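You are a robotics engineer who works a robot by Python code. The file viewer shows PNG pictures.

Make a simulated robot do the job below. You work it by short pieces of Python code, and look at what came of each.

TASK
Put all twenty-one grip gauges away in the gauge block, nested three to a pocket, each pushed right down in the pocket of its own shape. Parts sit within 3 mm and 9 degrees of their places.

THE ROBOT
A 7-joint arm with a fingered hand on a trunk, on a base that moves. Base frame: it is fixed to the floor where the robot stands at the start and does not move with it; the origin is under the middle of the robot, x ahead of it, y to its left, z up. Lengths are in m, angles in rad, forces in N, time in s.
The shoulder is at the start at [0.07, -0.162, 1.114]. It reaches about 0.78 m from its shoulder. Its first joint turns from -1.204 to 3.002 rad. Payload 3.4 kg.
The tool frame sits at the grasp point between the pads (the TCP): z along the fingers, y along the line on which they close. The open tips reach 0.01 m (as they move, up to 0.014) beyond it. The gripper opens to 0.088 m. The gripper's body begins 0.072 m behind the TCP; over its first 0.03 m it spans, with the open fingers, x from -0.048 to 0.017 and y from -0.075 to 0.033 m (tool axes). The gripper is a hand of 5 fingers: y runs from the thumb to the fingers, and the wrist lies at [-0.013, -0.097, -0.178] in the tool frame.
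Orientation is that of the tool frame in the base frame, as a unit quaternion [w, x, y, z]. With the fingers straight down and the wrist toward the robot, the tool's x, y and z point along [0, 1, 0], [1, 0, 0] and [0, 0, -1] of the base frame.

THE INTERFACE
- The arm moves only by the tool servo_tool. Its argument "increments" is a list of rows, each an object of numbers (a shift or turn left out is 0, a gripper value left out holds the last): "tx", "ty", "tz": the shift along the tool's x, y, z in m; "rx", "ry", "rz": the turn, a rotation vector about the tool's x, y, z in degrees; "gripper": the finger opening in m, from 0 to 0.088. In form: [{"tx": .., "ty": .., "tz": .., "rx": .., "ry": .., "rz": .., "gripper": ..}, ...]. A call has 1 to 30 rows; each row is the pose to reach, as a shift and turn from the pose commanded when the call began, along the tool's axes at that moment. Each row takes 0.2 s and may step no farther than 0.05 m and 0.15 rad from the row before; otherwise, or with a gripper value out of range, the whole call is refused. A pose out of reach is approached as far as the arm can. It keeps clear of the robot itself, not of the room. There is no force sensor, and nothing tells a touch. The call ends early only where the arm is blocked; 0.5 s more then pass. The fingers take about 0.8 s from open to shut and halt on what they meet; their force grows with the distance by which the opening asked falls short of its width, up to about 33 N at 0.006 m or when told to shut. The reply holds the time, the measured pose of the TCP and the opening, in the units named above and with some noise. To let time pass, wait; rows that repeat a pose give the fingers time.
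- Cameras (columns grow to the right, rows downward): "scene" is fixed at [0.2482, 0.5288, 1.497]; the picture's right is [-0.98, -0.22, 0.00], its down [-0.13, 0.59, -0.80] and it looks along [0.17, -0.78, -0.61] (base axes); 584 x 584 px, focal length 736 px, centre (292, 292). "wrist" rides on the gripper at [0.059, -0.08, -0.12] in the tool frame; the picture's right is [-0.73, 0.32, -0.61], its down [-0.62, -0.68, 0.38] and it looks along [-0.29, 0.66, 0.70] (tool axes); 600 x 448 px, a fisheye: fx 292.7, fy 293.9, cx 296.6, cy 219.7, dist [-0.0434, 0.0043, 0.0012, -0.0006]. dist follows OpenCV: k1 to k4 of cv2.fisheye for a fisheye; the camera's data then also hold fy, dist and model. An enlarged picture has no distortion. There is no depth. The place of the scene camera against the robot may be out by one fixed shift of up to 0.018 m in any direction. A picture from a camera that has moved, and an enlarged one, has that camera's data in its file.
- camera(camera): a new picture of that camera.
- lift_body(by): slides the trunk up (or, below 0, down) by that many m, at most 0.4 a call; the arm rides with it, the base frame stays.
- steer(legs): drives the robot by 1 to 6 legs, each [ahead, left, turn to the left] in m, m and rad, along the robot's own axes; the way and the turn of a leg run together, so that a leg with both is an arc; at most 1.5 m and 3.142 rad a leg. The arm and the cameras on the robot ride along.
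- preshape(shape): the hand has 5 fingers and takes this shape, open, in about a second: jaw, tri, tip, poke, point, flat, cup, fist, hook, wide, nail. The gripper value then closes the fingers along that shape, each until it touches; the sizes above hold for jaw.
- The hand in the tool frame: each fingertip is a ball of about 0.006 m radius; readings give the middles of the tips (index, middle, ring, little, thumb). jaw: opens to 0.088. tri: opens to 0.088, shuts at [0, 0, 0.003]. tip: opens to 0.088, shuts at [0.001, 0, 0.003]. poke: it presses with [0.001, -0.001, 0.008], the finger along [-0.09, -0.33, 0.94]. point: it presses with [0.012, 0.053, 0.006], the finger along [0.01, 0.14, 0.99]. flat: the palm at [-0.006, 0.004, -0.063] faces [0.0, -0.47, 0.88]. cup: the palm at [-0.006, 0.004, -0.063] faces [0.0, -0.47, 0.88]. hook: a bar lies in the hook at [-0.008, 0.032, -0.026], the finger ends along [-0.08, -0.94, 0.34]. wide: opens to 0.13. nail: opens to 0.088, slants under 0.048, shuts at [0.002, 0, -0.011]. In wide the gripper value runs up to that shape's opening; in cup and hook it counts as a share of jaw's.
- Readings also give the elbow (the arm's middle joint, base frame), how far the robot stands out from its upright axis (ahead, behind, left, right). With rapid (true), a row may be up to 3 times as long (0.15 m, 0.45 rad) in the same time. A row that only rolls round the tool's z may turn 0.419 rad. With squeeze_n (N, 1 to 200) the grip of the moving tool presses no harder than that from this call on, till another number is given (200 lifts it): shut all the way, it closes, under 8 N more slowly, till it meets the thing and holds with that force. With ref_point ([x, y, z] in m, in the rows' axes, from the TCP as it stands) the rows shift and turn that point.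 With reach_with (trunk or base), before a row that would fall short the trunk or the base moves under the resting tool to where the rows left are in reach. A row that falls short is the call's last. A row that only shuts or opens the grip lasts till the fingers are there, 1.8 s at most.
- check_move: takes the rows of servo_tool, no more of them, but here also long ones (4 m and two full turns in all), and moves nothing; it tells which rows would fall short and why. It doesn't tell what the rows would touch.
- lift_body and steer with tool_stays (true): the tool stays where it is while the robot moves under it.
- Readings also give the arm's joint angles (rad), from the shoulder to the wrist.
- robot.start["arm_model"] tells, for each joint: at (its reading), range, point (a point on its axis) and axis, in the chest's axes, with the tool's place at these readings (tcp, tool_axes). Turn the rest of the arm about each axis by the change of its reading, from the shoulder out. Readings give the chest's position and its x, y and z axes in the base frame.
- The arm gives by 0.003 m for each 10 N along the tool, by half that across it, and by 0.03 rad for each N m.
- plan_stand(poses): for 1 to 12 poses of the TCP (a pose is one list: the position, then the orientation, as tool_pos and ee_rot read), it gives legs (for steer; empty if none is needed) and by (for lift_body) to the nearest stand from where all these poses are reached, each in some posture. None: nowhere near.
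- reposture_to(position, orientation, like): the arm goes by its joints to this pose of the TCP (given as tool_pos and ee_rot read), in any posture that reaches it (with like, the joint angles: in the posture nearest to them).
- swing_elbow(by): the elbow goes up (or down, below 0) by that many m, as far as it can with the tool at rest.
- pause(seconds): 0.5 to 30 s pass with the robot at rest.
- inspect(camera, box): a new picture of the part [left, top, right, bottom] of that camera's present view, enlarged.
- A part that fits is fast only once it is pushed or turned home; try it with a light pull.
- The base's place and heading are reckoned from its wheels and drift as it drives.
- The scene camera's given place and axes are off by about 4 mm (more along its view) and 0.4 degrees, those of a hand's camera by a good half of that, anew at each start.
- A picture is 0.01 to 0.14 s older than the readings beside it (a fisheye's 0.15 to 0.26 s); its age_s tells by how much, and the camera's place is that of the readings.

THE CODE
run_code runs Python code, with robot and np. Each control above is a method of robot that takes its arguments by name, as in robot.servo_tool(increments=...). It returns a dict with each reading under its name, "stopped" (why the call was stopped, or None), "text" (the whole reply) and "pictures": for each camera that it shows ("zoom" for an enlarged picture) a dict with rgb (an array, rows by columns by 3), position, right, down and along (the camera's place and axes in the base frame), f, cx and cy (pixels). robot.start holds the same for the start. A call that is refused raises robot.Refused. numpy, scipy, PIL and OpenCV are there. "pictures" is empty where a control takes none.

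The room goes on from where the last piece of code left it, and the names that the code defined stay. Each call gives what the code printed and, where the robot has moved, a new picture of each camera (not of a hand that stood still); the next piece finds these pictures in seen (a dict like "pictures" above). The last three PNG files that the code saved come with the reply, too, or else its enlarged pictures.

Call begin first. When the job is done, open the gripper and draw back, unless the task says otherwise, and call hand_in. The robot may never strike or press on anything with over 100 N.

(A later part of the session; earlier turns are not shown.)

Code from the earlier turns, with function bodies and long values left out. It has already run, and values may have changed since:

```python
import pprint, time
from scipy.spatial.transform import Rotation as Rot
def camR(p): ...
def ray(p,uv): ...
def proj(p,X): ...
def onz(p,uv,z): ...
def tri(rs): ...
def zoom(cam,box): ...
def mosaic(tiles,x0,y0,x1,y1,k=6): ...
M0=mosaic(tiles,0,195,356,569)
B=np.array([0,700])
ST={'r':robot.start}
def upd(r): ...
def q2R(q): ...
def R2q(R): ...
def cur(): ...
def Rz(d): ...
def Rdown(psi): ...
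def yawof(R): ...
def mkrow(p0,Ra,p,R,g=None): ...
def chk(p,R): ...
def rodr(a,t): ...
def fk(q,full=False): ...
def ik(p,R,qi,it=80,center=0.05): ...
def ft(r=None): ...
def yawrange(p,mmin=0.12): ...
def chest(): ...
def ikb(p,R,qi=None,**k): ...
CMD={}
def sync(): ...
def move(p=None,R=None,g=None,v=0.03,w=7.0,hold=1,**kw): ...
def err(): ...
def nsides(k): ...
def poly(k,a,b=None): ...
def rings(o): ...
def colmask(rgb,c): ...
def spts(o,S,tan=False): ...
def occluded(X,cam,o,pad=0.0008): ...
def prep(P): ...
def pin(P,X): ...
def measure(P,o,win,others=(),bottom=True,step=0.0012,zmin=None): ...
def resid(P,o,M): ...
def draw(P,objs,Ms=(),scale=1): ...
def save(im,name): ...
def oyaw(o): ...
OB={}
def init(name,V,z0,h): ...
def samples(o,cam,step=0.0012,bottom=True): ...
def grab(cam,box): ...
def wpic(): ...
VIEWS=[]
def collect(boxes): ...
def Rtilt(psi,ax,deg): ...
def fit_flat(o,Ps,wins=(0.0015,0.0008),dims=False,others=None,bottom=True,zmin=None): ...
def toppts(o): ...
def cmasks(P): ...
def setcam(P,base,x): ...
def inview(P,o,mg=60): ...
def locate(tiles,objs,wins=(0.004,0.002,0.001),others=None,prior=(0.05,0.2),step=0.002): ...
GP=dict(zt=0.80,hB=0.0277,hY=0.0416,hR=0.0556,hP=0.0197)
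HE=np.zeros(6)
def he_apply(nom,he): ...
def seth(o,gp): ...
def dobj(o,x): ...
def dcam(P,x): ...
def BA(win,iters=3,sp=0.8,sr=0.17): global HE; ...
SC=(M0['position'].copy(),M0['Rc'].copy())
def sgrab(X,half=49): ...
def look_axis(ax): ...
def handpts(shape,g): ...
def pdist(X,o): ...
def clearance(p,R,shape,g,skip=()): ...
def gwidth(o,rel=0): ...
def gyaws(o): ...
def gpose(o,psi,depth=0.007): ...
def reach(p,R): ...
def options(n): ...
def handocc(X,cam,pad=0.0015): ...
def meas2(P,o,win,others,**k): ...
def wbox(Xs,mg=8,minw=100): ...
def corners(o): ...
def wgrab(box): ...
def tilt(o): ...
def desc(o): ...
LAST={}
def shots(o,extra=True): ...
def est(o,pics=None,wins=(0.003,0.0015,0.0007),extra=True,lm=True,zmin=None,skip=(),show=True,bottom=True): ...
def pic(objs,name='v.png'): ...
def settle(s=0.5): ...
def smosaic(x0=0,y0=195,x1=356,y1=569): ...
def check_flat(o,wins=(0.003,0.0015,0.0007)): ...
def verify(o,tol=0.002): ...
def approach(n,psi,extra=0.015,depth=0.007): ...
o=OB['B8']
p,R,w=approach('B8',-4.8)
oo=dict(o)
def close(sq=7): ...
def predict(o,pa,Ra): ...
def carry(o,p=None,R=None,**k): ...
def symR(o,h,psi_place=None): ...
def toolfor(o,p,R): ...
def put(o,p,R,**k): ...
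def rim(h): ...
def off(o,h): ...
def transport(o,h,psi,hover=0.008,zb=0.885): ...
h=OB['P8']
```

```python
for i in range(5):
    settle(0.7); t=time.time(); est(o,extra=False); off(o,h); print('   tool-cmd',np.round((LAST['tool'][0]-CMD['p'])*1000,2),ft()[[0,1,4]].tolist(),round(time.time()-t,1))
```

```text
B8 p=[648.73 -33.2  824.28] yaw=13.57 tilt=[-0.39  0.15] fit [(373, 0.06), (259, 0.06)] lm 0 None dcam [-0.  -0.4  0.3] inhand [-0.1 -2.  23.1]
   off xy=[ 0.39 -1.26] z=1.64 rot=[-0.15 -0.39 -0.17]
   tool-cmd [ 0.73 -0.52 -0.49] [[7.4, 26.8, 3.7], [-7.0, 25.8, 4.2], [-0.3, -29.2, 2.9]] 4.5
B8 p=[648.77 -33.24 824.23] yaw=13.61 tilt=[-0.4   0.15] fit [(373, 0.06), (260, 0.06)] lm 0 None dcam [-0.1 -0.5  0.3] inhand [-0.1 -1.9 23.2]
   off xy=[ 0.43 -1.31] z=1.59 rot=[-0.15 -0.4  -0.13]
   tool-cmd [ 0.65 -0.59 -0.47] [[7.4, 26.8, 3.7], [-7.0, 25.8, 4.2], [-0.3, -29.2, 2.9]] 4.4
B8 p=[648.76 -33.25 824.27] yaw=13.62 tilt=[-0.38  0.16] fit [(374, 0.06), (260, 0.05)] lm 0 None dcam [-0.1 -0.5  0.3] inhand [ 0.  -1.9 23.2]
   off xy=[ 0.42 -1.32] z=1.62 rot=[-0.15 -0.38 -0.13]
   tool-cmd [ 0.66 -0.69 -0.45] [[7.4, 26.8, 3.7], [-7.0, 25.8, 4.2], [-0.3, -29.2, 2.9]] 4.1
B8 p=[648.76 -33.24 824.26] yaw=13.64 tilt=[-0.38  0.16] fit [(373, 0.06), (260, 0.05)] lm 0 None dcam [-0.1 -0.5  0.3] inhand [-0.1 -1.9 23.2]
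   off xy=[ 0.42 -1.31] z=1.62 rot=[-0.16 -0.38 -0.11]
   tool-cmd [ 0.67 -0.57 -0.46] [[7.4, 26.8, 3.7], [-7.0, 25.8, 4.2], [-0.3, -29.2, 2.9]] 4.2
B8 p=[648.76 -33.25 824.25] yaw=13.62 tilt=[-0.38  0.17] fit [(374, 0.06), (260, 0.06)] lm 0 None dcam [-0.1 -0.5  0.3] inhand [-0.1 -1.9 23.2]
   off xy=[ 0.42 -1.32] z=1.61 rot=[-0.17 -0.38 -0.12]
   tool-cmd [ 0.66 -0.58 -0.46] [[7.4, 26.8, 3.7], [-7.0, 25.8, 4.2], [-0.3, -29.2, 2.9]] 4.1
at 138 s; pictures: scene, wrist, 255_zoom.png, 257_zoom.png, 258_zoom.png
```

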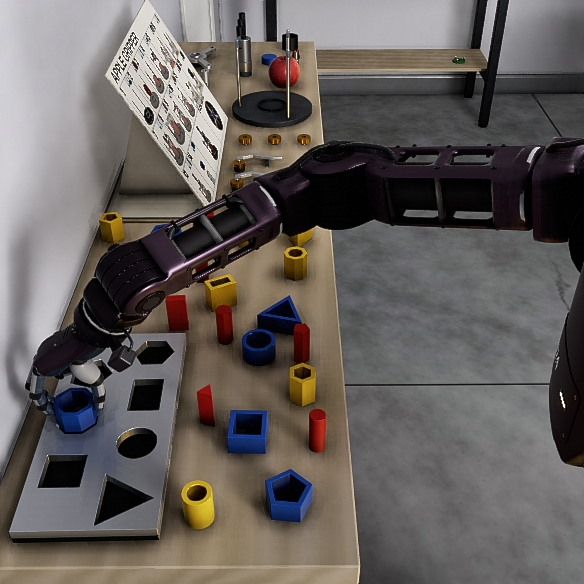

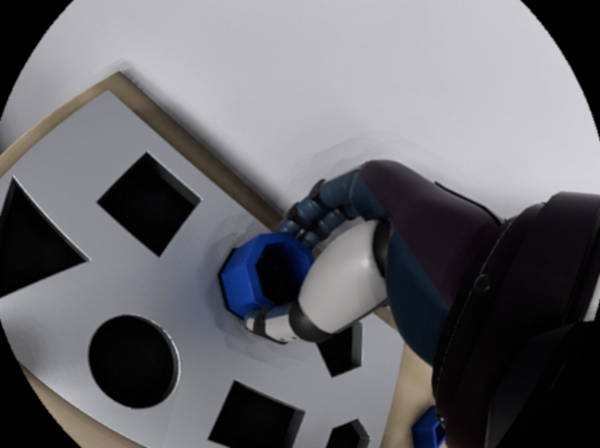

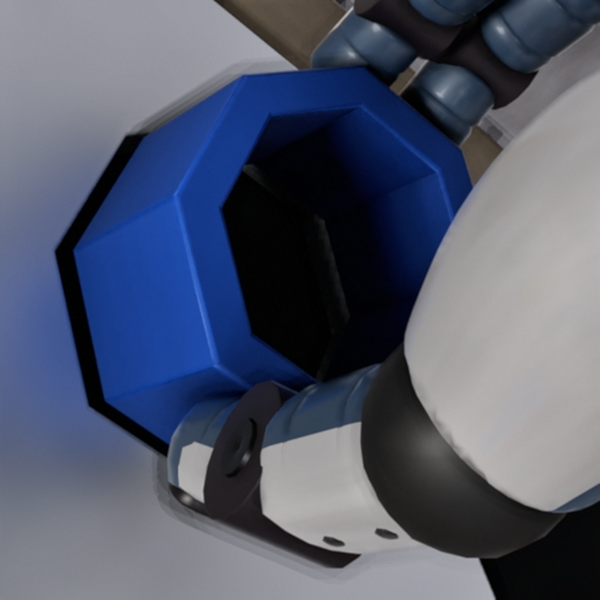

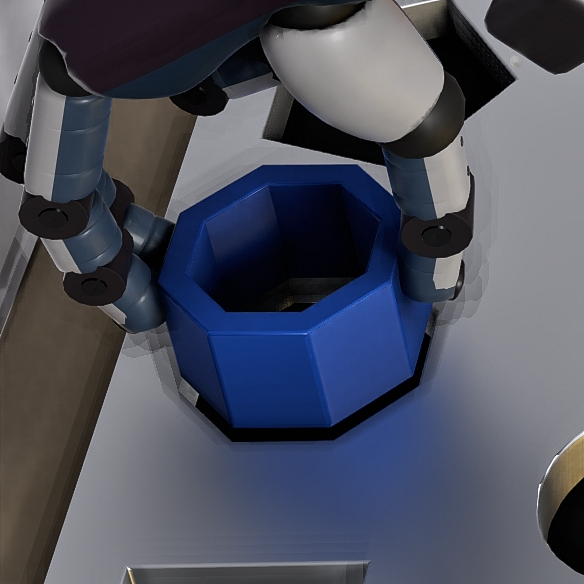

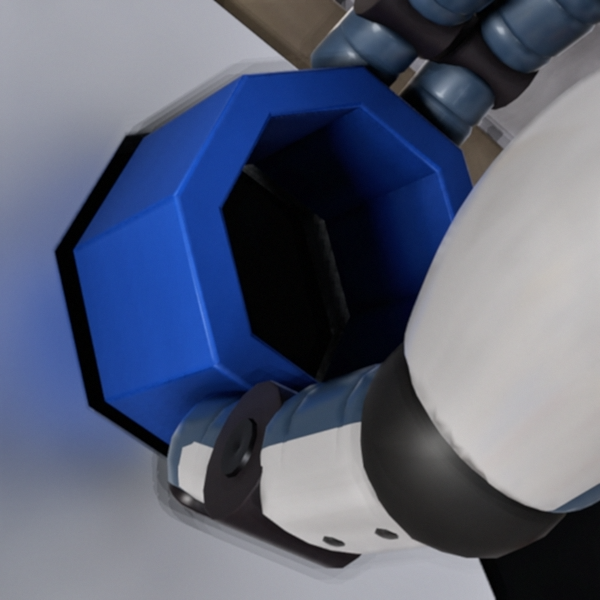

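```python
P=LAST['Pw'][0]
S=samples(h,P['position'],0.002,False); X=spts(h,S); print(len(S),inview(P,h),occluded(X,P['position'],o).sum(),handocc(X,P['position']).sum())
for q in OB.values():
    if q['c']!='P' and occluded(X,P['position'],q).any(): print(q['name'])
M=measure(P,h,0.0015,list(OB.values()),step=0.002); print(M and len(M['S']))
print(P['rgb'][250,40:60:3],P['rgb'][400,75:95:3], P['rgb'][170,80:110:4])
```

```text
64 True 39 17
B8
6
[[ 96 110 152]
 [ 98 112 154]
 [ 98 111 154]
 [ 95 110 153]
 [ 86 100 142]
 [ 33  42  66]
 [  0   1   3]] [[ 80 100 156]
 [ 80 100 157]
 [ 80 100 156]
 [ 75  95 149]
 [ 36  47  79]
 [  0   2   3]
 [  2   1   1]] [[113 121 149]
 [110 119 147]
 [112 121 150]
 [109 118 148]
 [112 120 149]
 [108 117 144]
 [ 44  50  73]
 [  1   1   3]]
at 138 s; pictures: none, as the robot has not moved
```

```python
def colmask(rgb,c):
    r,g,b=[rgb[...,i].astype(float) for i in range(3)]
    if c=='R': return (r>1.9*g+5)&(r>1.9*b+5)
    if c=='Y': return (r>1.9*b+12)&(g>1.55*b+6)&(g>0.52*r)&(g<1.05*r)
    if c=='B': return (b>1.9*r+6)&(b>1.45*g+3)
    if c=='P': return (r>50)&(g>50)&(b>0.72*r)&(b<2.2*r)
def wide(): return [70,150,290,370]
def shots(o,extra=True):
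    Ps=sgrab(o['p']+[0,0,o['h']/2]); Pw=[wgrab(wbox(corners(o),mg=16))]
    if extra: Pw.append(wgrab([90,150,300,360]))
    return Ps,Pw
def servo(o,h,z=0.0012,tol=0.3,n=6,rtol=0.6,**k):
    for i in range(n):
        d,a=off(o,h)
        rad=o['a']/np.cos(np.pi/nsides(o['k']))*1000 if o['k']!='R' else o['b']*1000
        if np.hypot(d[0],d[1])<tol and abs(np.radians(a[2]))*rad<0.25 and np.hypot(a[0],a[1])<1.0 and d[2]<z*1000+0.9: return True
        Rt=symR(o,h); big=np.hypot(a[0],a[1])>rtol or abs(np.radians(a[2]))*rad>0.18
        gain=0.7 if np.hypot(d[0],d[1])<1.2 else 0.9
        tp=o['p']+(rim(h)+[0,0,z]-o['p'])*gain
        put(o,tp,Rt if big else o['R'],v=0.004); settle(1.0); est(o,extra=False,show=False,wins=(0.002,0.001,0.0006),**k)
    off(o,h); return False
est(o); print([(q['name'],len(M['S']),np.median(resid(P,q,M)).round(2)) for P,q,M in LAST['Ml']])
print(servo(o,h))
```

```text
B8 p=[648.49 -32.87 824.7 ] yaw=13.62 tilt=[-0.37  0.14] fit [(373, 0.07), (261, 0.06)] lm 181 0.12 dcam [-0.4 -0.1  0.8] inhand [-0.1 -1.9 23.2]
[('P8', 19, np.float64(0.14)), ('P8', 22, np.float64(0.14)), ('P4', 88, np.float64(-0.03)), ('PC', 52, np.float64(0.11))]
   off xy=[ 0.15 -0.93] z=2.06 rot=[-0.14 -0.37 -0.12]
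   off xy=[-0.21 -0.25] z=0.72 rot=[-0.02 -0.39 -0.22]
   off xy=[ 0.42 -0.01] z=1.12 rot=[-0.12 -0.36 -0.17]
   off xy=[ 0.16 -0.13] z=1.34 rot=[-0.14 -0.37 -0.2 ]
True
at 142 s; pictures: scene, wrist, 270_zoom.png, 273_zoom.png, 274_zoom.png
```

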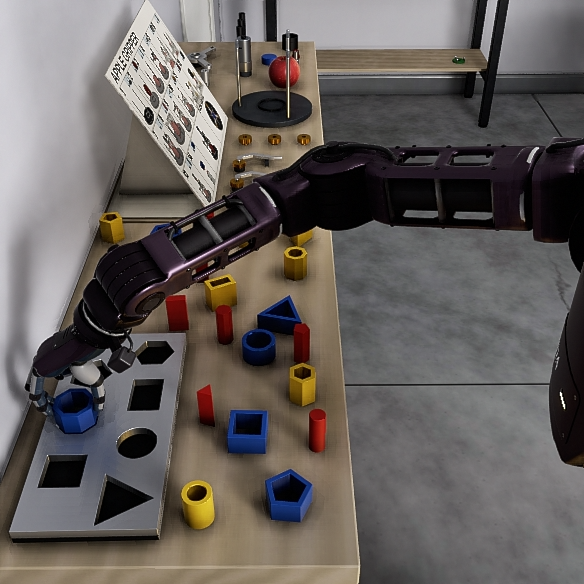

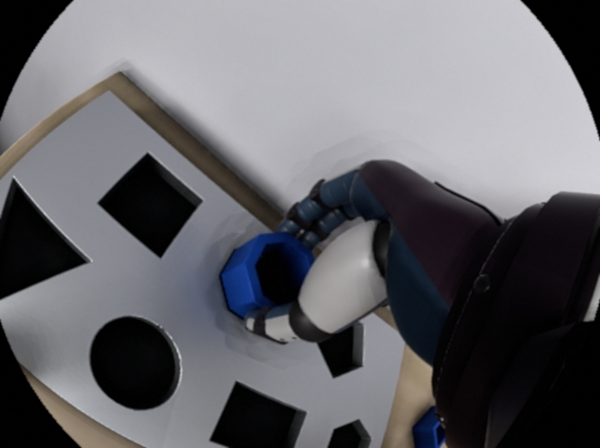

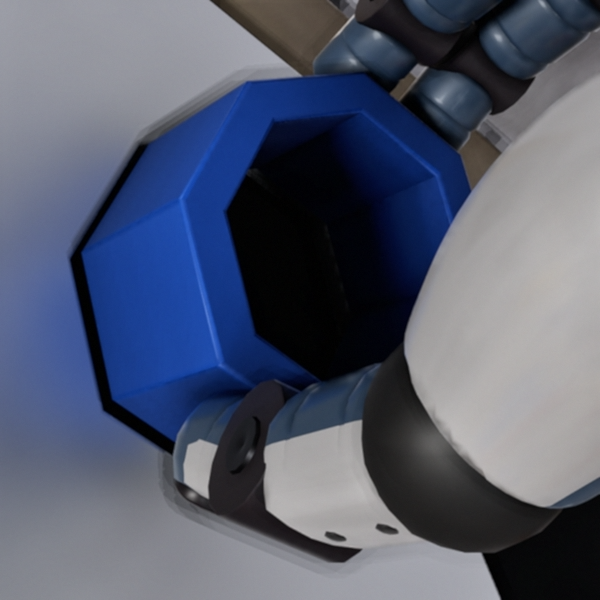

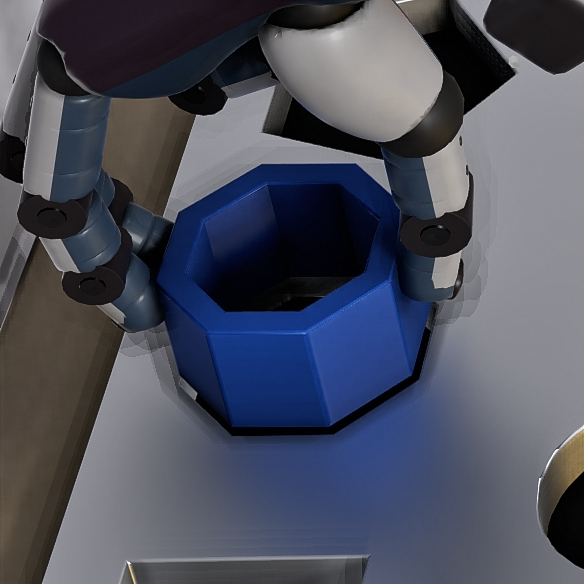

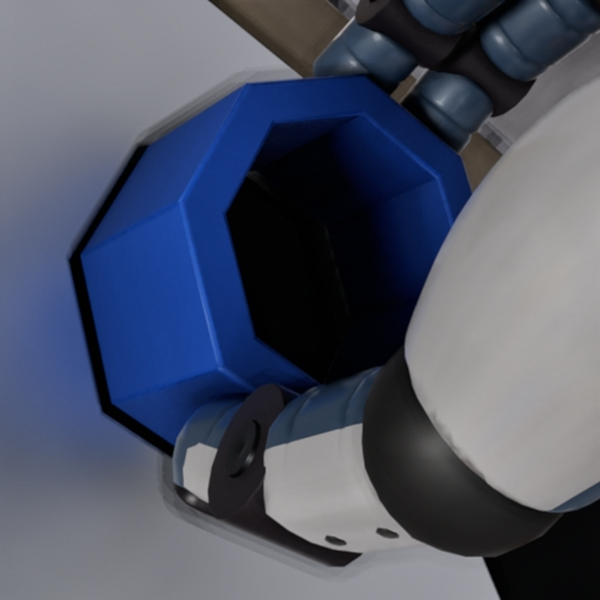

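```python
def down(o,h,dz,**k):
    carry(o,CMD['p']-[0,0,dz],v=0.002); settle(0.6); zp=o['p'][2]
    est(o,extra=False,show=False,zmin=rim(h)[2]+0.0015,bottom=False,**k); d,a=off(o,h); lag=(o['p'][2]-zp)*1000; print('   lag',round(lag,2),LAST['q']); return d,a,lag
d,a,lag=down(o,h,0.004)
if d[2]<-1.5: d,a,lag=down(o,h,0.006)
pic([o,h])
```

```text
off xy=[-0.36 -0.34] z=-2.28 rot=[-0.14 -0.28 -0.2 ]
   lag 0.38 [(289, 0.1), (209, 0.06)]
   off xy=[ 0.3  -0.34] z=-8.35 rot=[-0.04 -0.33 -0.37]
   lag -0.07 [(264, 0.08), (190, 0.05)]
at 146 s; pictures: scene, wrist, v.png
```

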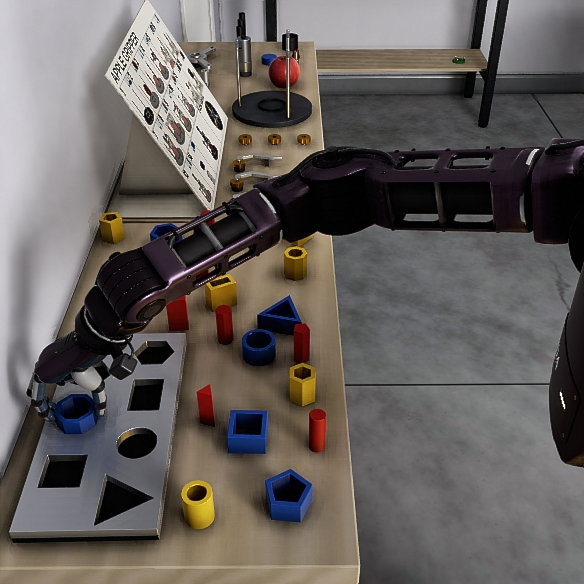

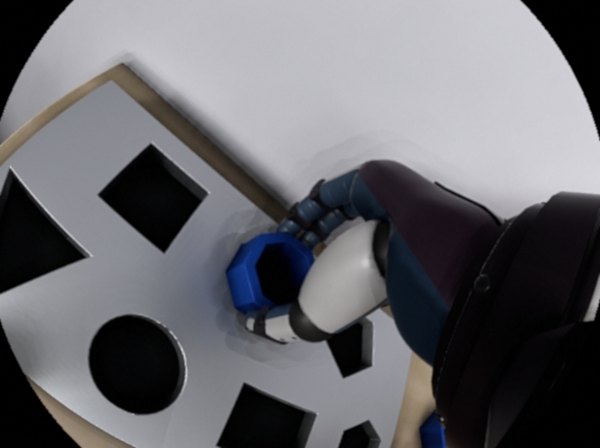

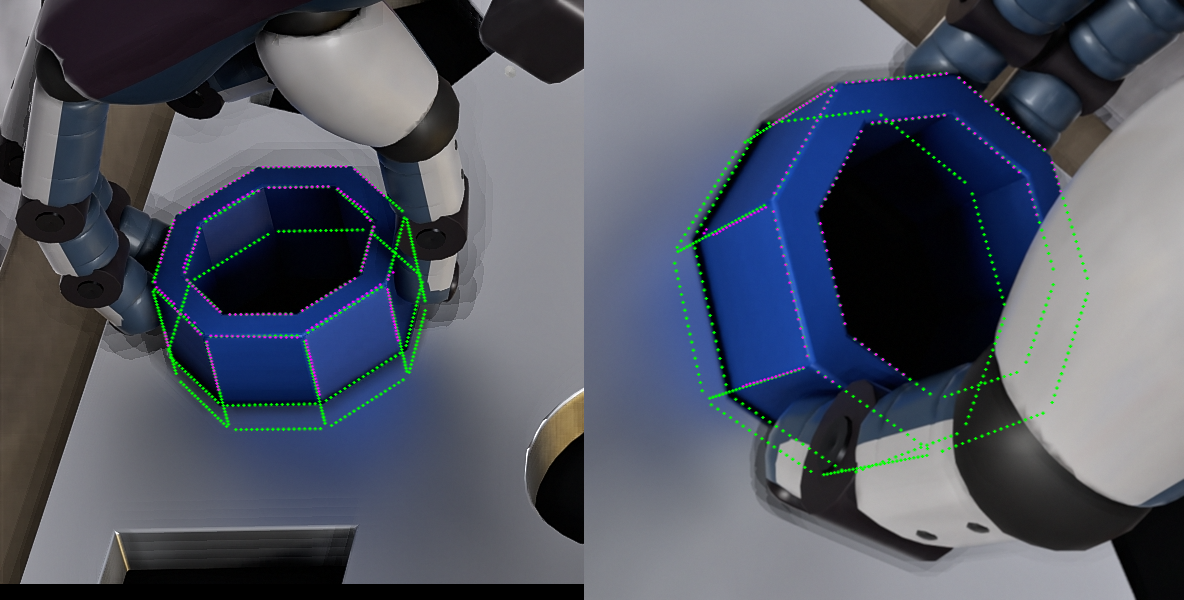

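```python
d,a,lag=down(o,h,0.003)
d,a,lag=down(o,h,0.002)
def release(o,w,extra=0.012):
    move(g=w+extra,hold=3); settle(0.5); print('open',ST['r']['gripper_width'],ft()[[0,1,4]].tolist())
release(o,w); est(o,zmin=rim(h)[2]+0.0015,bottom=False); off(o,h)
move(CMD['p']+[0,0,0.03],v=0.008); settle(); est(o,zmin=rim(h)[2]+0.0015,bottom=False); off(o,h); pic([o])
```

```text
off xy=[ 0.32 -0.46] z=-11.57 rot=[ 0.06 -0.11 -0.24]
   lag -0.22 [(249, 0.09), (180, 0.05)]
   off xy=[-0.23  0.35] z=-11.27 rot=[ 0.07 -0.16 -0.03]
   lag 2.3 [(247, 0.09), (180, 0.04)]
open 0.0623 [[6.9, 35.2, 2.5], [-6.6, 35.9, 3.0], [-1.6, -37.3, 4.4]]
B8 p=[647.93 -31.84 811.14] yaw=13.81 tilt=[-0.15 -0.07] fit [(299, 0.07), (190, 0.06)] lm 139 0.08 dcam [-0.2  0.7  1.5] inhand [-1.2 -0.7 21.7]
   off xy=[-0.41  0.09] z=-11.50 rot=[ 0.07 -0.15  0.06]
B8 p=[647.63 -31.59 811.48] yaw=13.31 tilt=[0.12 0.  ] fit [(305, 0.08), (244, 0.04)] lm 144 0.08 dcam [-1.5  0.2  1. ] inhand [-0.2 -1.1 51. ]
   off xy=[-0.71  0.35] z=-11.16 rot=[-0.    0.12 -0.44]
at 153 s; pictures: scene, wrist, v.png
```

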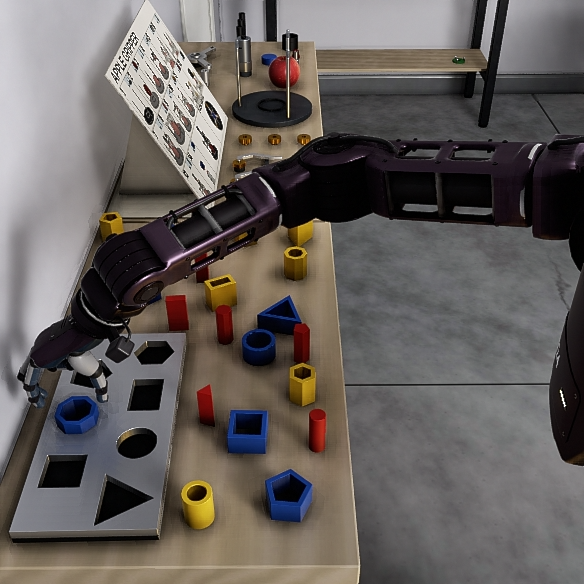

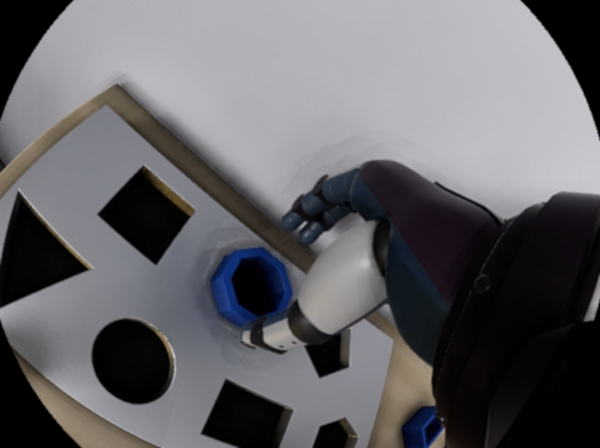

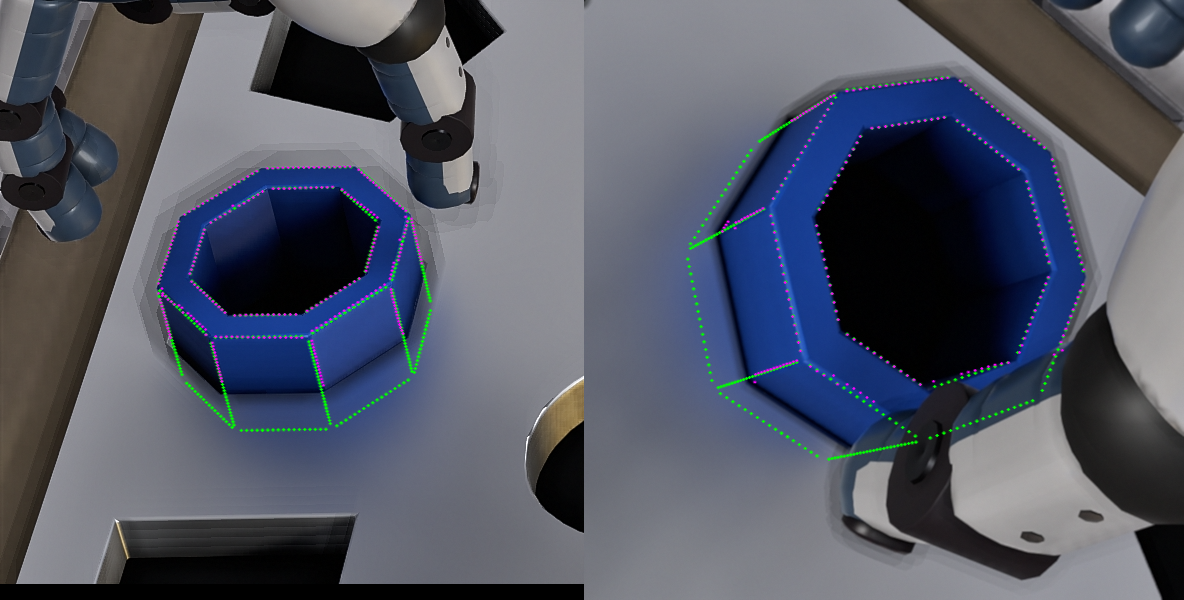

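```python
SNd=dict(M0,right=SC[1][:,0],down=SC[1][:,1],along=SC[1][:,2])
for a,b in [((285,861),(296,899)),((803,406),(809,443)),((454,322),(464,358)),((634,974),(641,1012))]:
    Xa=onz(SNd,B+a,rim(h)[2]); X,e=tri([ray(SNd,B+b),(Xa,np.array([0,0,1.]))]); print('wall',round((Xa[2]-X[2])*1000,1),end='; ')
ZF=0.8112
def seat(o):
    """part stands on the pocket floor: refit x, y, yaw"""
    o['p']=np.array([o['p'][0],o['p'][1],ZF]); o['R']=Rz(oyaw(o)); o['seated']=True
    OB[{'B':'P','Y':'B','R':'Y'}[o['c']]+o['k']]['hidden']=o['c']=='B'
seat(o); o['p'][:2]=[0.6479,-0.0318]
_measure=measure
def measure(P,o,win,others=(),bottom=True,step=0.0012,zmin=None):
    if o.get('seated'):
        zmin=max(zmin or 0,{'B':0.8226,'Y':ZF+GP['hB'],'R':ZF+GP['hY']}[o['c']]+0.0015); bottom=False
    return _measure(P,o,win,others,bottom,step,zmin)
def pick(n,psi,sq=7,depth=0.007,extra=0.015):
    o=OB[n]; p,R,w=approach(n,psi,extra,depth); o['gw']=w; LAST['p0']=o['p'].copy()
    move(p,v=0.008); close(sq)
    carry(o,CMD['p']+[0,0,0.012],v=0.005); settle(); est(o); pic([o],'a.png'); print(ST['r']['gripper_width'],ft()[[0,1,4]].tolist())
    return o
o=pick('B5',60.4)
```

```text
wall 11.1; wall 11.1; wall 11.0; wall 11.0; clear (np.float64(36.6), 'YC') reach 0.3
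verify B5 251 431 0.08 [ 0.  -0.2] -0.2
grip 0.0419 [[7.1, 27.8, 3.1], [-8.1, 28.0, 3.1], [-0.6, -27.0, 3.2]]
B5 p=[372.51  20.93 813.97] yaw=24.61 tilt=[-0.89  0.02] fit [(247, 0.06), (253, 0.08)] lm 0 None dcam [ 0.5 -0.3  0.4] inhand [ 2.1  0.4 22.9]
0.0418 [[7.1, 27.8, 3.1], [-8.1, 28.0, 3.1], [-0.6, -27.0, 3.2]]
at 167 s; pictures: scene, wrist, a.png
```

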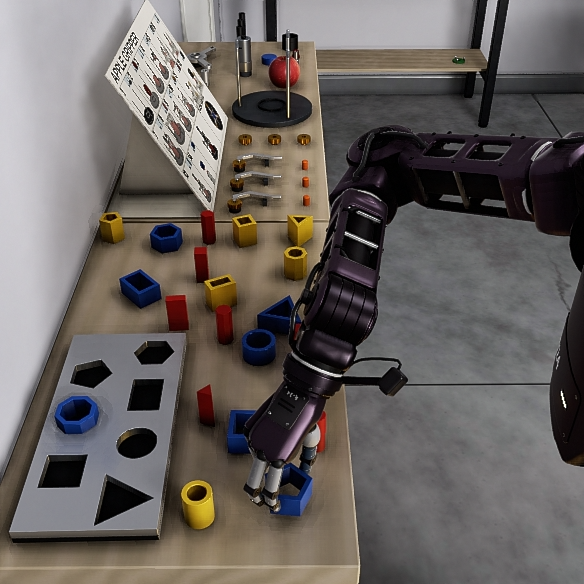

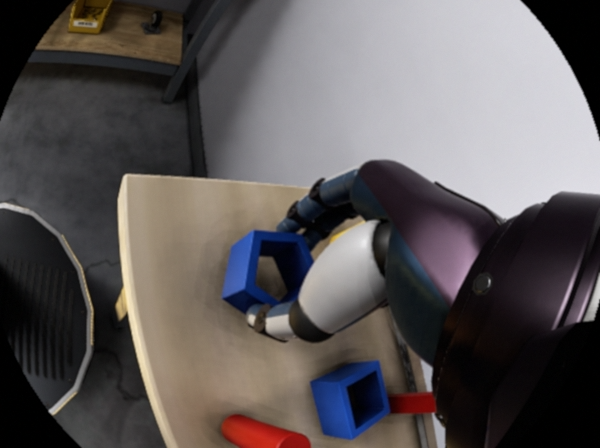

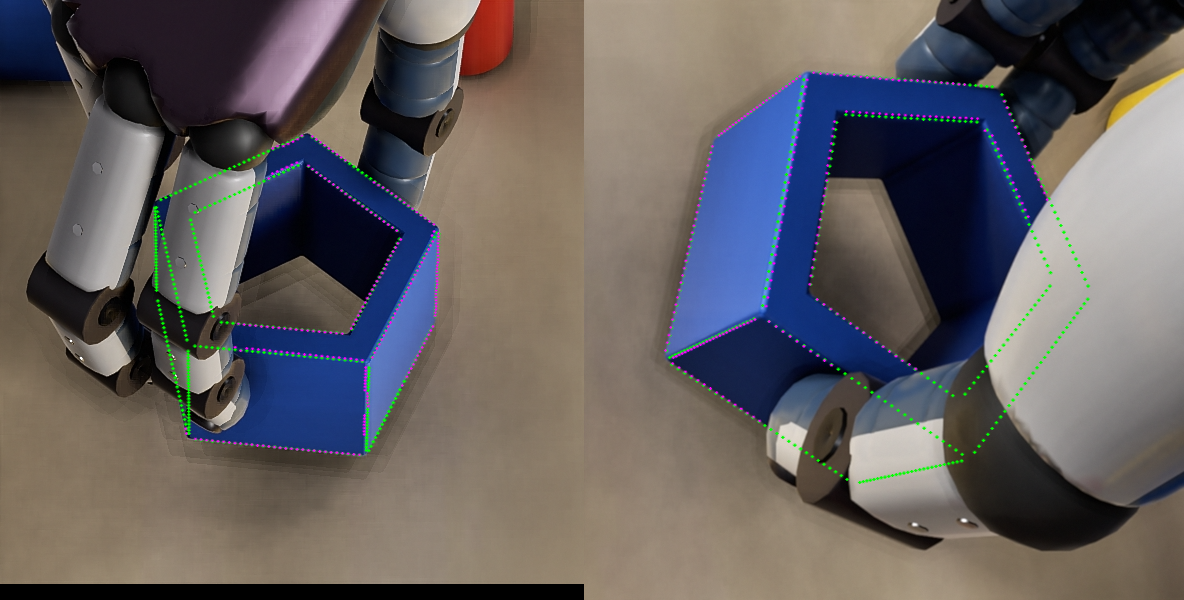

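```python
def hole(o): return OB[{'B':'P','Y':'B','R':'Y'}[o['c']]+o['k']]
def bring(o,psi,**k):
    h=hole(o); transport(o,h,psi); settle(0.5); est(o,wins=(0.004,0.002,0.001,0.0006)); 
    if min(x[0] for x in LAST['q'])<40 or max(x[1] for x in LAST['q'])>0.2 or len(LAST['q'])<2: pic([o,h]); raise RuntimeError('poor fit')
    off(o,h); put(o,rim(h)+[0,0,0.0025],symR(o,h),v=0.004); settle(1.0); est(o,extra=False,show=False)
    return servo(o,h,**k)
def insert(o,tries=3):
    h=hole(o)
    for t in range(tries):
        d,a=(o['p']-rim(h))*1000,None
        d,a,lag=down(o,h,d[2]/1000+0.0028)
        if d[2]<-1.5 and np.hypot(a[0],a[1])<2.5: return True
        print('   not in; lifting'); pic([o,h],'b.png')
        carry(o,CMD['p']+[0,0,0.003+max(lag,0)/1000],v=0.002); o['p'][2]-=max(lag,0)/1000; settle(1.0); est(o,extra=False,show=False); servo(o,h)
    return False
def home(o,over=0.0008):
    h=hole(o)
    while o['p'][2]-ZF>0.0045:
        dz=min(0.012,o['p'][2]-ZF-0.0025)
        carry(o,CMD['p']+np.r_[np.clip((h['p']-o['p'])[:2]*0.5,-0.0004,0.0004),0]) if False else None
        d,a,lag=down(o,h,dz)
        if lag>1.6: pic([o,h],'b.png'); raise RuntimeError('stuck')
    d,a,lag=down(o,h,o['p'][2]-ZF+over); print('   over floor',round((o['p'][2]-ZF)*1000,2))
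def finish(o,extra=0.012):
    h=hole(o); release(o,o['gw'],extra); move(CMD['p']+[0,0,0.024],v=0.008); settle()
    est(o,zmin=rim(h)[2]+0.0015,bottom=False); dz=(o['p'][2]-ZF)*1000; print('SEAT',o['name'],'dz',round(dz,2)); off(o,h); pic([o],'c.png')
    if abs(dz)<0.9:
        seat(o); r=check_flat(o,wins=(0.001,0.0006)); o.update(r[0]); print('   final',desc(o),np.round((o['p']-OB['P'+o['k']]['p'])[:2]*1000,2))
    else: raise RuntimeError('not seated')
ok=bring(o,50); print(ok)
if insert(o): home(o); finish(o)
```

```text
place yaw 49.6 reach 0.35
B5 p=[ 667.17 -109.56  829.13] yaw=13.85 tilt=[ 2.19 -0.75] fit [(357, 0.11), (256, 0.1)] lm 310 0.12 dcam [-1.2  0.8  0.3] inhand [ 0.4  0.6 23.6]
   off xy=[-0.22 -0.02] z=6.49 rot=[0.75 2.19 0.05]
   off xy=[-0.04  0.55] z=2.58 rot=[ 0.17  0.22 -0.17]
   off xy=[-1.02  0.47] z=2.74 rot=[ 0.19  0.29 -0.02]
   off xy=[-0.18  0.46] z=1.77 rot=[ 0.21  0.22 -0.09]
   off xy=[-0.45  0.26] z=1.67 rot=[ 0.34 -0.    0.64]
   off xy=[ 1.44 -1.61] z=2.06 rot=[-1.75 -1.68 -0.07]
   off xy=[-0.54  1.26] z=0.90 rot=[ 0.4  -0.62 -1.34]
   off xy=[-0.94 -0.53] z=1.30 rot=[-0.75  0.39  1.22]
False
   off xy=[ 0.59 -0.7 ] z=-5.27 rot=[0.67 0.49 0.22]
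   lag -2.47 [(288, 0.13), (202, 0.1)]
   off xy=[ 0.68 -0.8 ] z=-7.70 rot=[0.2  1.52 0.33]
   lag 1.25 [(272, 0.13), (194, 0.11)]
   off xy=[ 0.26 -0.74] z=-11.43 rot=[-0.47  0.56  1.13]
   lag 0.82 [(261, 0.12), (185, 0.12)]
   over floor 0.02
open 0.0591 [[6.7, 35.2, 3.8], [-7.2, 35.3, 4.7], [-0.1, -36.0, 2.2]]
B5 p=[ 667.63 -110.19  811.32] yaw=13.92 tilt=[-0.03  0.08] fit [(303, 0.1), (266, 0.1)] lm 302 0.16 dcam [-0.7  0.2  0.1] inhand [-0.6  1.  46.9]
SEAT B5 dz 0.12
   off xy=[ 0.25 -0.65] z=-11.32 rot=[-0.08 -0.03  0.15]
   final B5 p=[ 667.7  -110.23  811.2 ] yaw=13.73 tilt=[0. 0.] [ 0.32 -0.69]
at 196 s; pictures: scene, wrist, c.png
```

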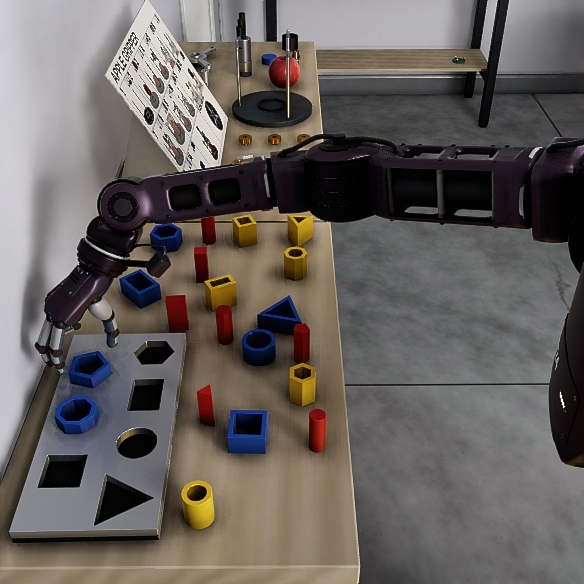

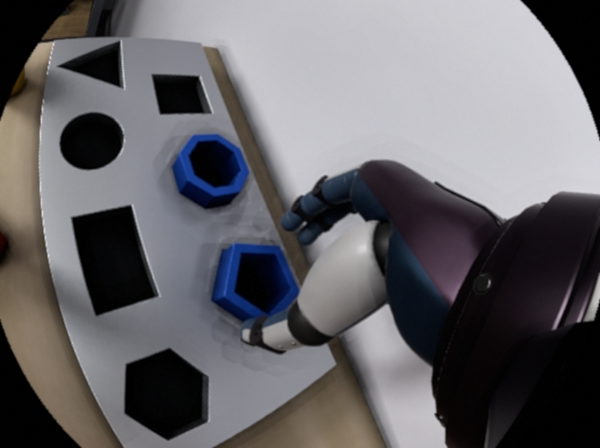

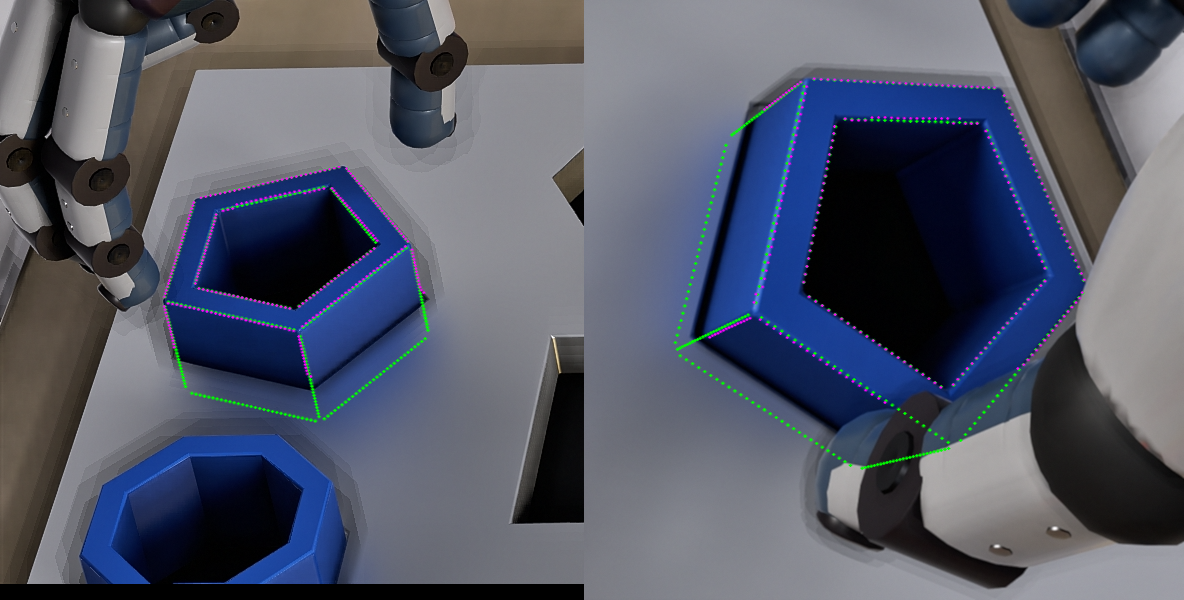

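```python
def inh(o):
    P=LAST['Pw'][0]; Rt=P['Rc']@CT.T; pt=P['position']-Rt@CP
    return Rt.T@(o['p']+o['R'][:,2]*(o['h']-0.007)-pt)*1000, np.degrees(Rot.from_matrix(Rt.T@o['R']@np.diag([1,-1,-1.])).as_euler('zyx'))[::-1],(pt-CMD['p'])*1000,np.degrees(Rot.from_matrix(Rt@CMD['R'].T).as_rotvec())
# wrist camera in the tool frame, averaged over the calibration views
CP=np.mean([q2R(V['read']['ee_rot']).T@(he_apply(V['tiles'][0]['nom'],HE)[0]-V['read']['tool_pos']) for V in VIEWS],0)
CT=Rot.from_matrix([q2R(V['read']['ee_rot']).T@he_apply(V['tiles'][0]['nom'],HE)[1] for V in VIEWS]).mean().as_matrix()
def off(o,h):
    Rt=symR(o,h); d=(o['p']-rim(h))*1000; a=np.degrees(Rot.from_matrix(o['R']@Rt.T).as_rotvec()); i=inh(o)
    print(f"   off {np.round(d,2)} rot {np.round(a,1)} | inhand {np.round(i[0],1)} {np.round(i[1],1)} | tool {np.round(i[2],1)} {np.round(i[3],1)} trunk {ST['r']['chest position'][2]}"); return d,a
o=pick('B4',100.6)
ok=bring(o,14); print(ok)
```

```text
clear (np.float64(16.7), 'R3') reach 0.38
verify B4 164 346 0.04 [-0.3 -0.1] 0.2
grip 0.0403 [[7.4, 25.5, 3.2], [-7.1, 25.1, 2.8], [0.2, -29.1, 3.3]]
B4 p=[440.23 -64.72 812.88] yaw=9.57 tilt=[ 0.59 -0.59] fit [(233, 0.05), (202, 0.15)] lm 119 0.18 dcam [0.9 0.8 0.1] inhand [ 2.2 -1.8 23.7]
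0.04 [[7.4, 25.5, 3.2], [-7.1, 25.1, 2.8], [0.2, -29.1, 3.3]]
place yaw 14.7 reach 0.37
B4 p=[628.17  45.26 831.96] yaw=-76.38 tilt=[ 1.27 -0.52] fit [(380, 0.09), (292, 0.08)] lm 154 0.08 dcam [-0.1  0.7  0.4] inhand [-0.1 -2.4 22.5]
   off [-1.19 -0.5   9.31] rot [ 0.5  1.3 -0.1] | inhand [ 0.8 -2.3  1.9] [   0.5    1.2 -178.9] | tool [-0.2 -0.5 -0.1] [ 0.1 -0.   0. ] trunk 1.1274
   off [-0.09 -0.23  2.29] rot [-0.1  0.1  0.8] | inhand [ 0.3 -2.4  2.1] [   0.4    1.3 -179.7] | tool [-0.2 -0.2 -0.1] [-0.1  0.2 -0.1] trunk 1.1274
   off [-0.45  1.25  1.85] rot [ 0.  -0.5  0. ] | inhand [ 0.4 -2.4  2.1] [   0.2    1.2 -179.5] | tool [-0.7  1.1  0.2] [-0.  -0.1  0.2] trunk 1.1274
   off [-0.19 -0.42  0.74] rot [ 0.1  0.1 -1.6] | inhand [ 1.3 -2.7  1. ] [   0.7    1.3 -177.9] | tool [-0.1 -0.2 -1.4] [-0.  -0.1  0.2] trunk 1.1274
   off [ 0.16 -0.04  1.34] rot [ 0.2 -0.2  1.2] | inhand [ 0.5 -2.3  2.2] [   0.4    1.2 -179.2] | tool [-0.6  0.4  0.1] [0.2 0.  0. ] trunk 1.1274
   off [-0.16  0.03  1.55] rot [ 0.1 -0.1  0.1] | inhand [ 0.6 -2.4  2. ] [   0.5    1.2 -179.1] | tool [-0.7  0.4  0.1] [ 0.3 -0.1  0.2] trunk 1.1274
True
at 226 s; pictures: scene, wrist, a.png
```

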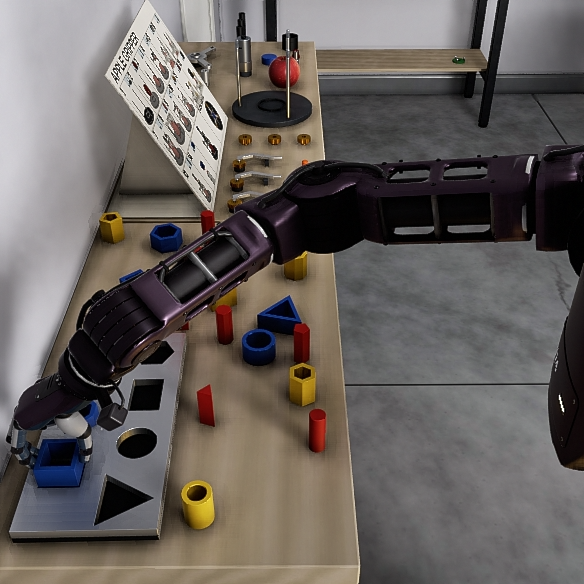

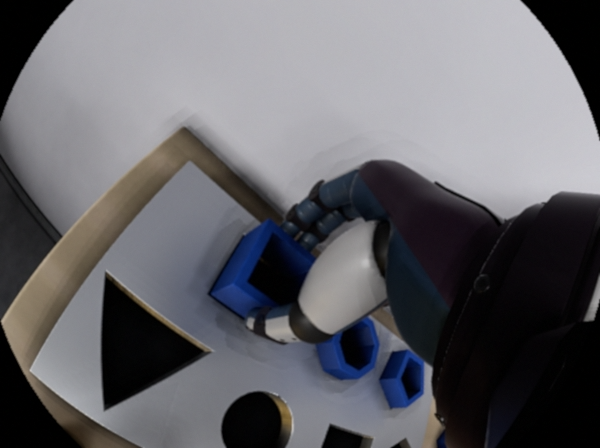

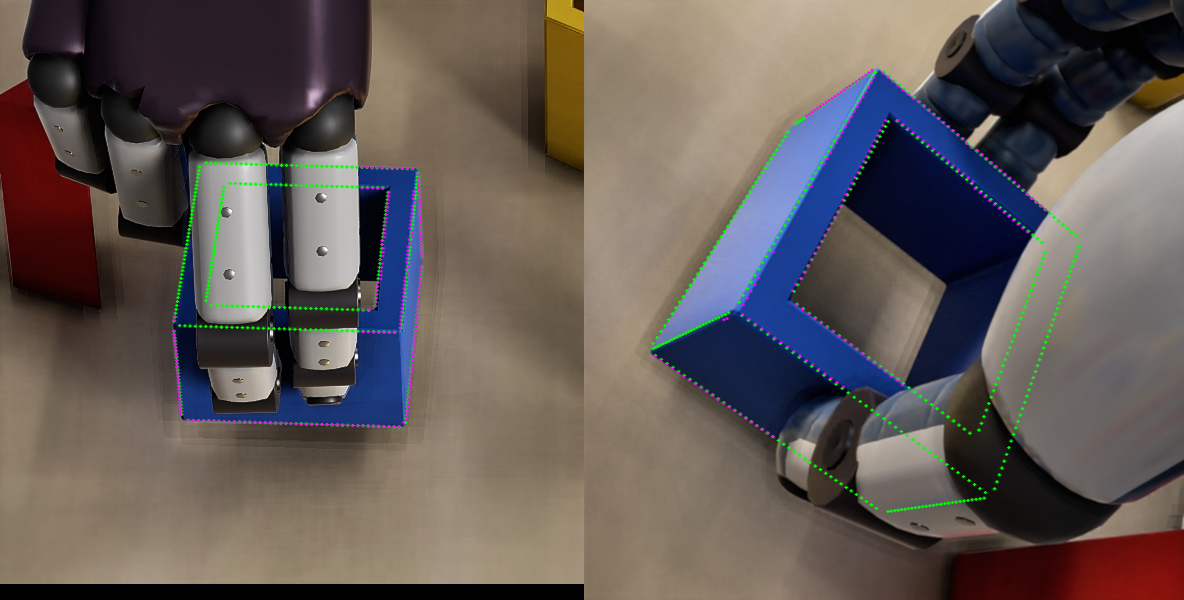

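```python
if insert(o): home(o); finish(o)
for n in ['B3','BR','BC','Y8','R8','Y4','Y3']: options(n)
```

```text
off [ 1.03 -0.18 -4.4 ] rot [-0.9 -0.8  0.3] | inhand [ 0.2 -2.   2.5] [  -0.    -0.  -179.4] | tool [-0.3  0.8 -1. ] [ 0.4 -0.   0.1] trunk 1.1274
   lag -1.6 [(297, 0.08), (214, 0.15)]
   off [ 0.61 -0.22 -8.84] rot [-0.5 -0.7  0.1] | inhand [ 0.4 -2.2  2.6] [   0.     0.5 -179.1] | tool [-0.4  0.5 -0.8] [ 0.3 -0.1  0.1] trunk 1.1274
   lag 0.1 [(290, 0.08), (207, 0.12)]
   off [  0.71  -0.23 -11.2 ] rot [-0.7 -0.2 -0.3] | inhand [ 0.4 -2.5  2.1] [   0.4    0.3 -178.7] | tool [ 0.2  0.6 -0.2] [0.3 0.1 0.2] trunk 1.1274
   lag 1.04 [(283, 0.08), (199, 0.12)]
   over floor 0.24
open 0.0574 [[7.1, 34.1, 3.3], [-7.3, 34.9, 3.4], [-0.3, -35.9, 3.1]]
B4 p=[629.47  46.1  811.51] yaw=-76.12 tilt=[0.26 0.16] fit [(311, 0.08), (276, 0.09)] lm 101 0.43 dcam [-0.4  0.2  1. ] inhand [ 1.2 -1.6 48.1]
SEAT B4 dz 0.31
   off [  0.12   0.34 -11.14] rot [-0.2  0.3  0.2] | inhand [ 1.1 -1.5 27.2] [   0.9    1.  -179.1] | tool [-1.5  0.5  0.9] [ 0.3 -0.1  0.2] trunk 1.1273
   final B4 p=[629.77  45.93 811.2 ] yaw=-76.02 tilt=[0. 0.] [0.42 0.16]
B3: [28 w51 ((16.6), 'R8') r0.58] 
BR: [-36 w54 ((38.2), 'RR') r0.36] [54 w38 ((47.5), 'R4') r-1] 
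BC: [-60 w45 ((3.4), 'B3') r-1] [-45 w45 ((3.2), 'R8') r-1] [-30 w45 ((-0.6), 'R8') r0.01] [-15 w45 ((-6.9), 'R8') r0.13] [0 w45 ((-4.9), 'R8') r0.3] [15 w45 ((2.2), 'R5') r0.44] [30 w45 ((4.9), 'R8') r0.52] [45 w45 ((1.1), 'R8') r0.62] [60 w45 ((4.4), 'R8') r0.54] [75 w45 ((8.1), 'B3') r0.41] [90 w45 ((7.3), 'B3') r0.28] [105 w45 ((9.0), 'B3') r0.16] [120 w45 ((13.4), 'B3') r0.04] 
Y8: [-60 w34 ((28.6), 'Y3') r0.04] [-15 w34 ((40.3), 'Y3') r0.61] [30 w34 ((52.1), 'Y3') r0.66] [75 w34 ((40.6), 'Y3') r0.07] [120 w34 ((39.0), 'Y3') r-1] 
R8: [-54 w21 ((22.0), 'BC') r0.02] [-9 w21 ((19.0), 'BC') r0.28] [36 w21 ((28.1), 'BC') r0.56] [81 w21 ((29.1), 'BC') r0.24] [126 w21 ((18.1), 'BC') r-1] 
Y4: [-55 w32 ((32.5), 'R6') r0.31] [35 w32 ((3.1), 'R6') r-1] [125 w32 ((25.1), 'R6') r-1] 
Y3: [-24 w31 ((39.0), 'Y4') r0.67] [96 w31 ((34.3), 'Y8') r-1]
at 235 s; pictures: scene, wrist, c.png
```

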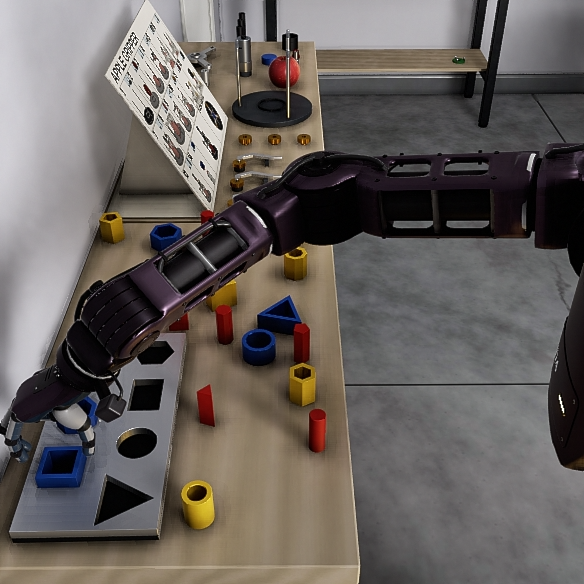

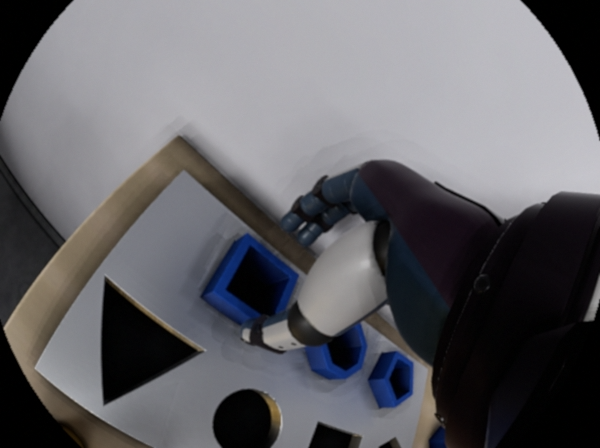

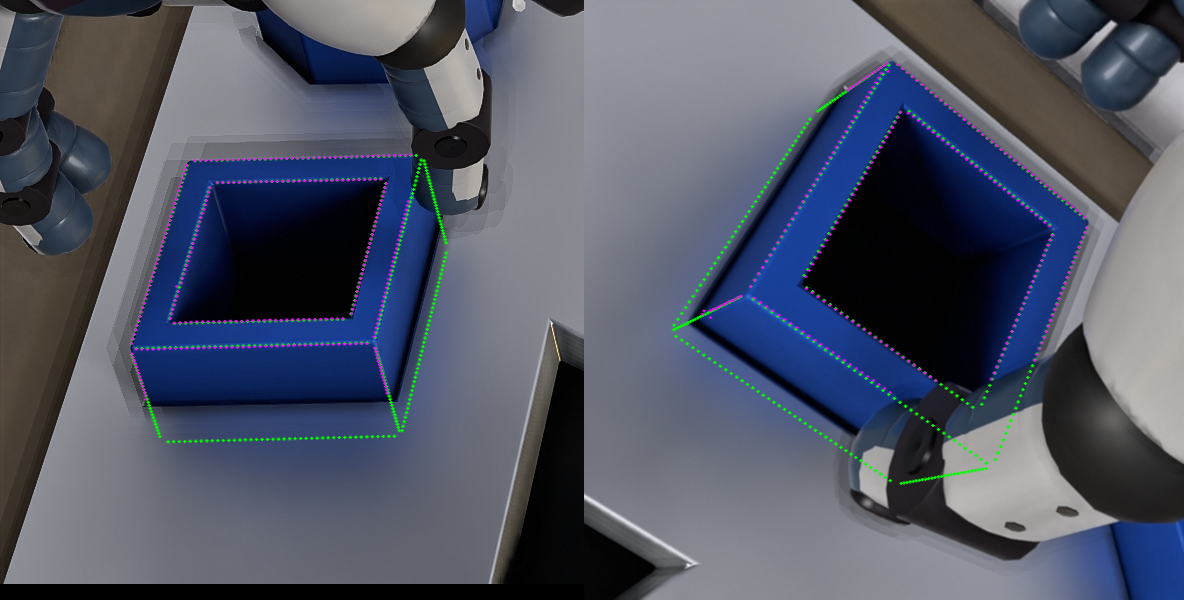

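```python
o=pick('B3',27.5,sq=5,extra=0.02); print(inh(o))
```

```text
clear (np.float64(15.2), 'R8') reach 0.58
verify B3 353 376 0.05 [-0.  0.] -0.1
grip 0.0429 [[7.3, 24.0, 3.3], [-8.2, 27.4, 2.5], [-0.2, -32.2, 1.9]]
B3 p=[ 447.37 -287.46  814.58] yaw=-33.17 tilt=[0.15 0.85] fit [(364, 0.05), (250, 0.07)] lm 308 0.09 dcam [ 0.1 -0.2  0.6] inhand [ 0.1 -8.6 23.5]
0.0431 [[7.3, 24.0, 3.3], [-8.2, 27.4, 2.5], [-0.2, -32.2, 1.9]]
(array([-0.448 , -8.6404,  2.513 ]), array([  0.4283,  -0.84  , 150.4891]), array([0.1231, 0.105 , 0.8502]), array([ 0.0909,  0.1513, -0.1887]))
at 249 s; pictures: scene, wrist, a.png
```

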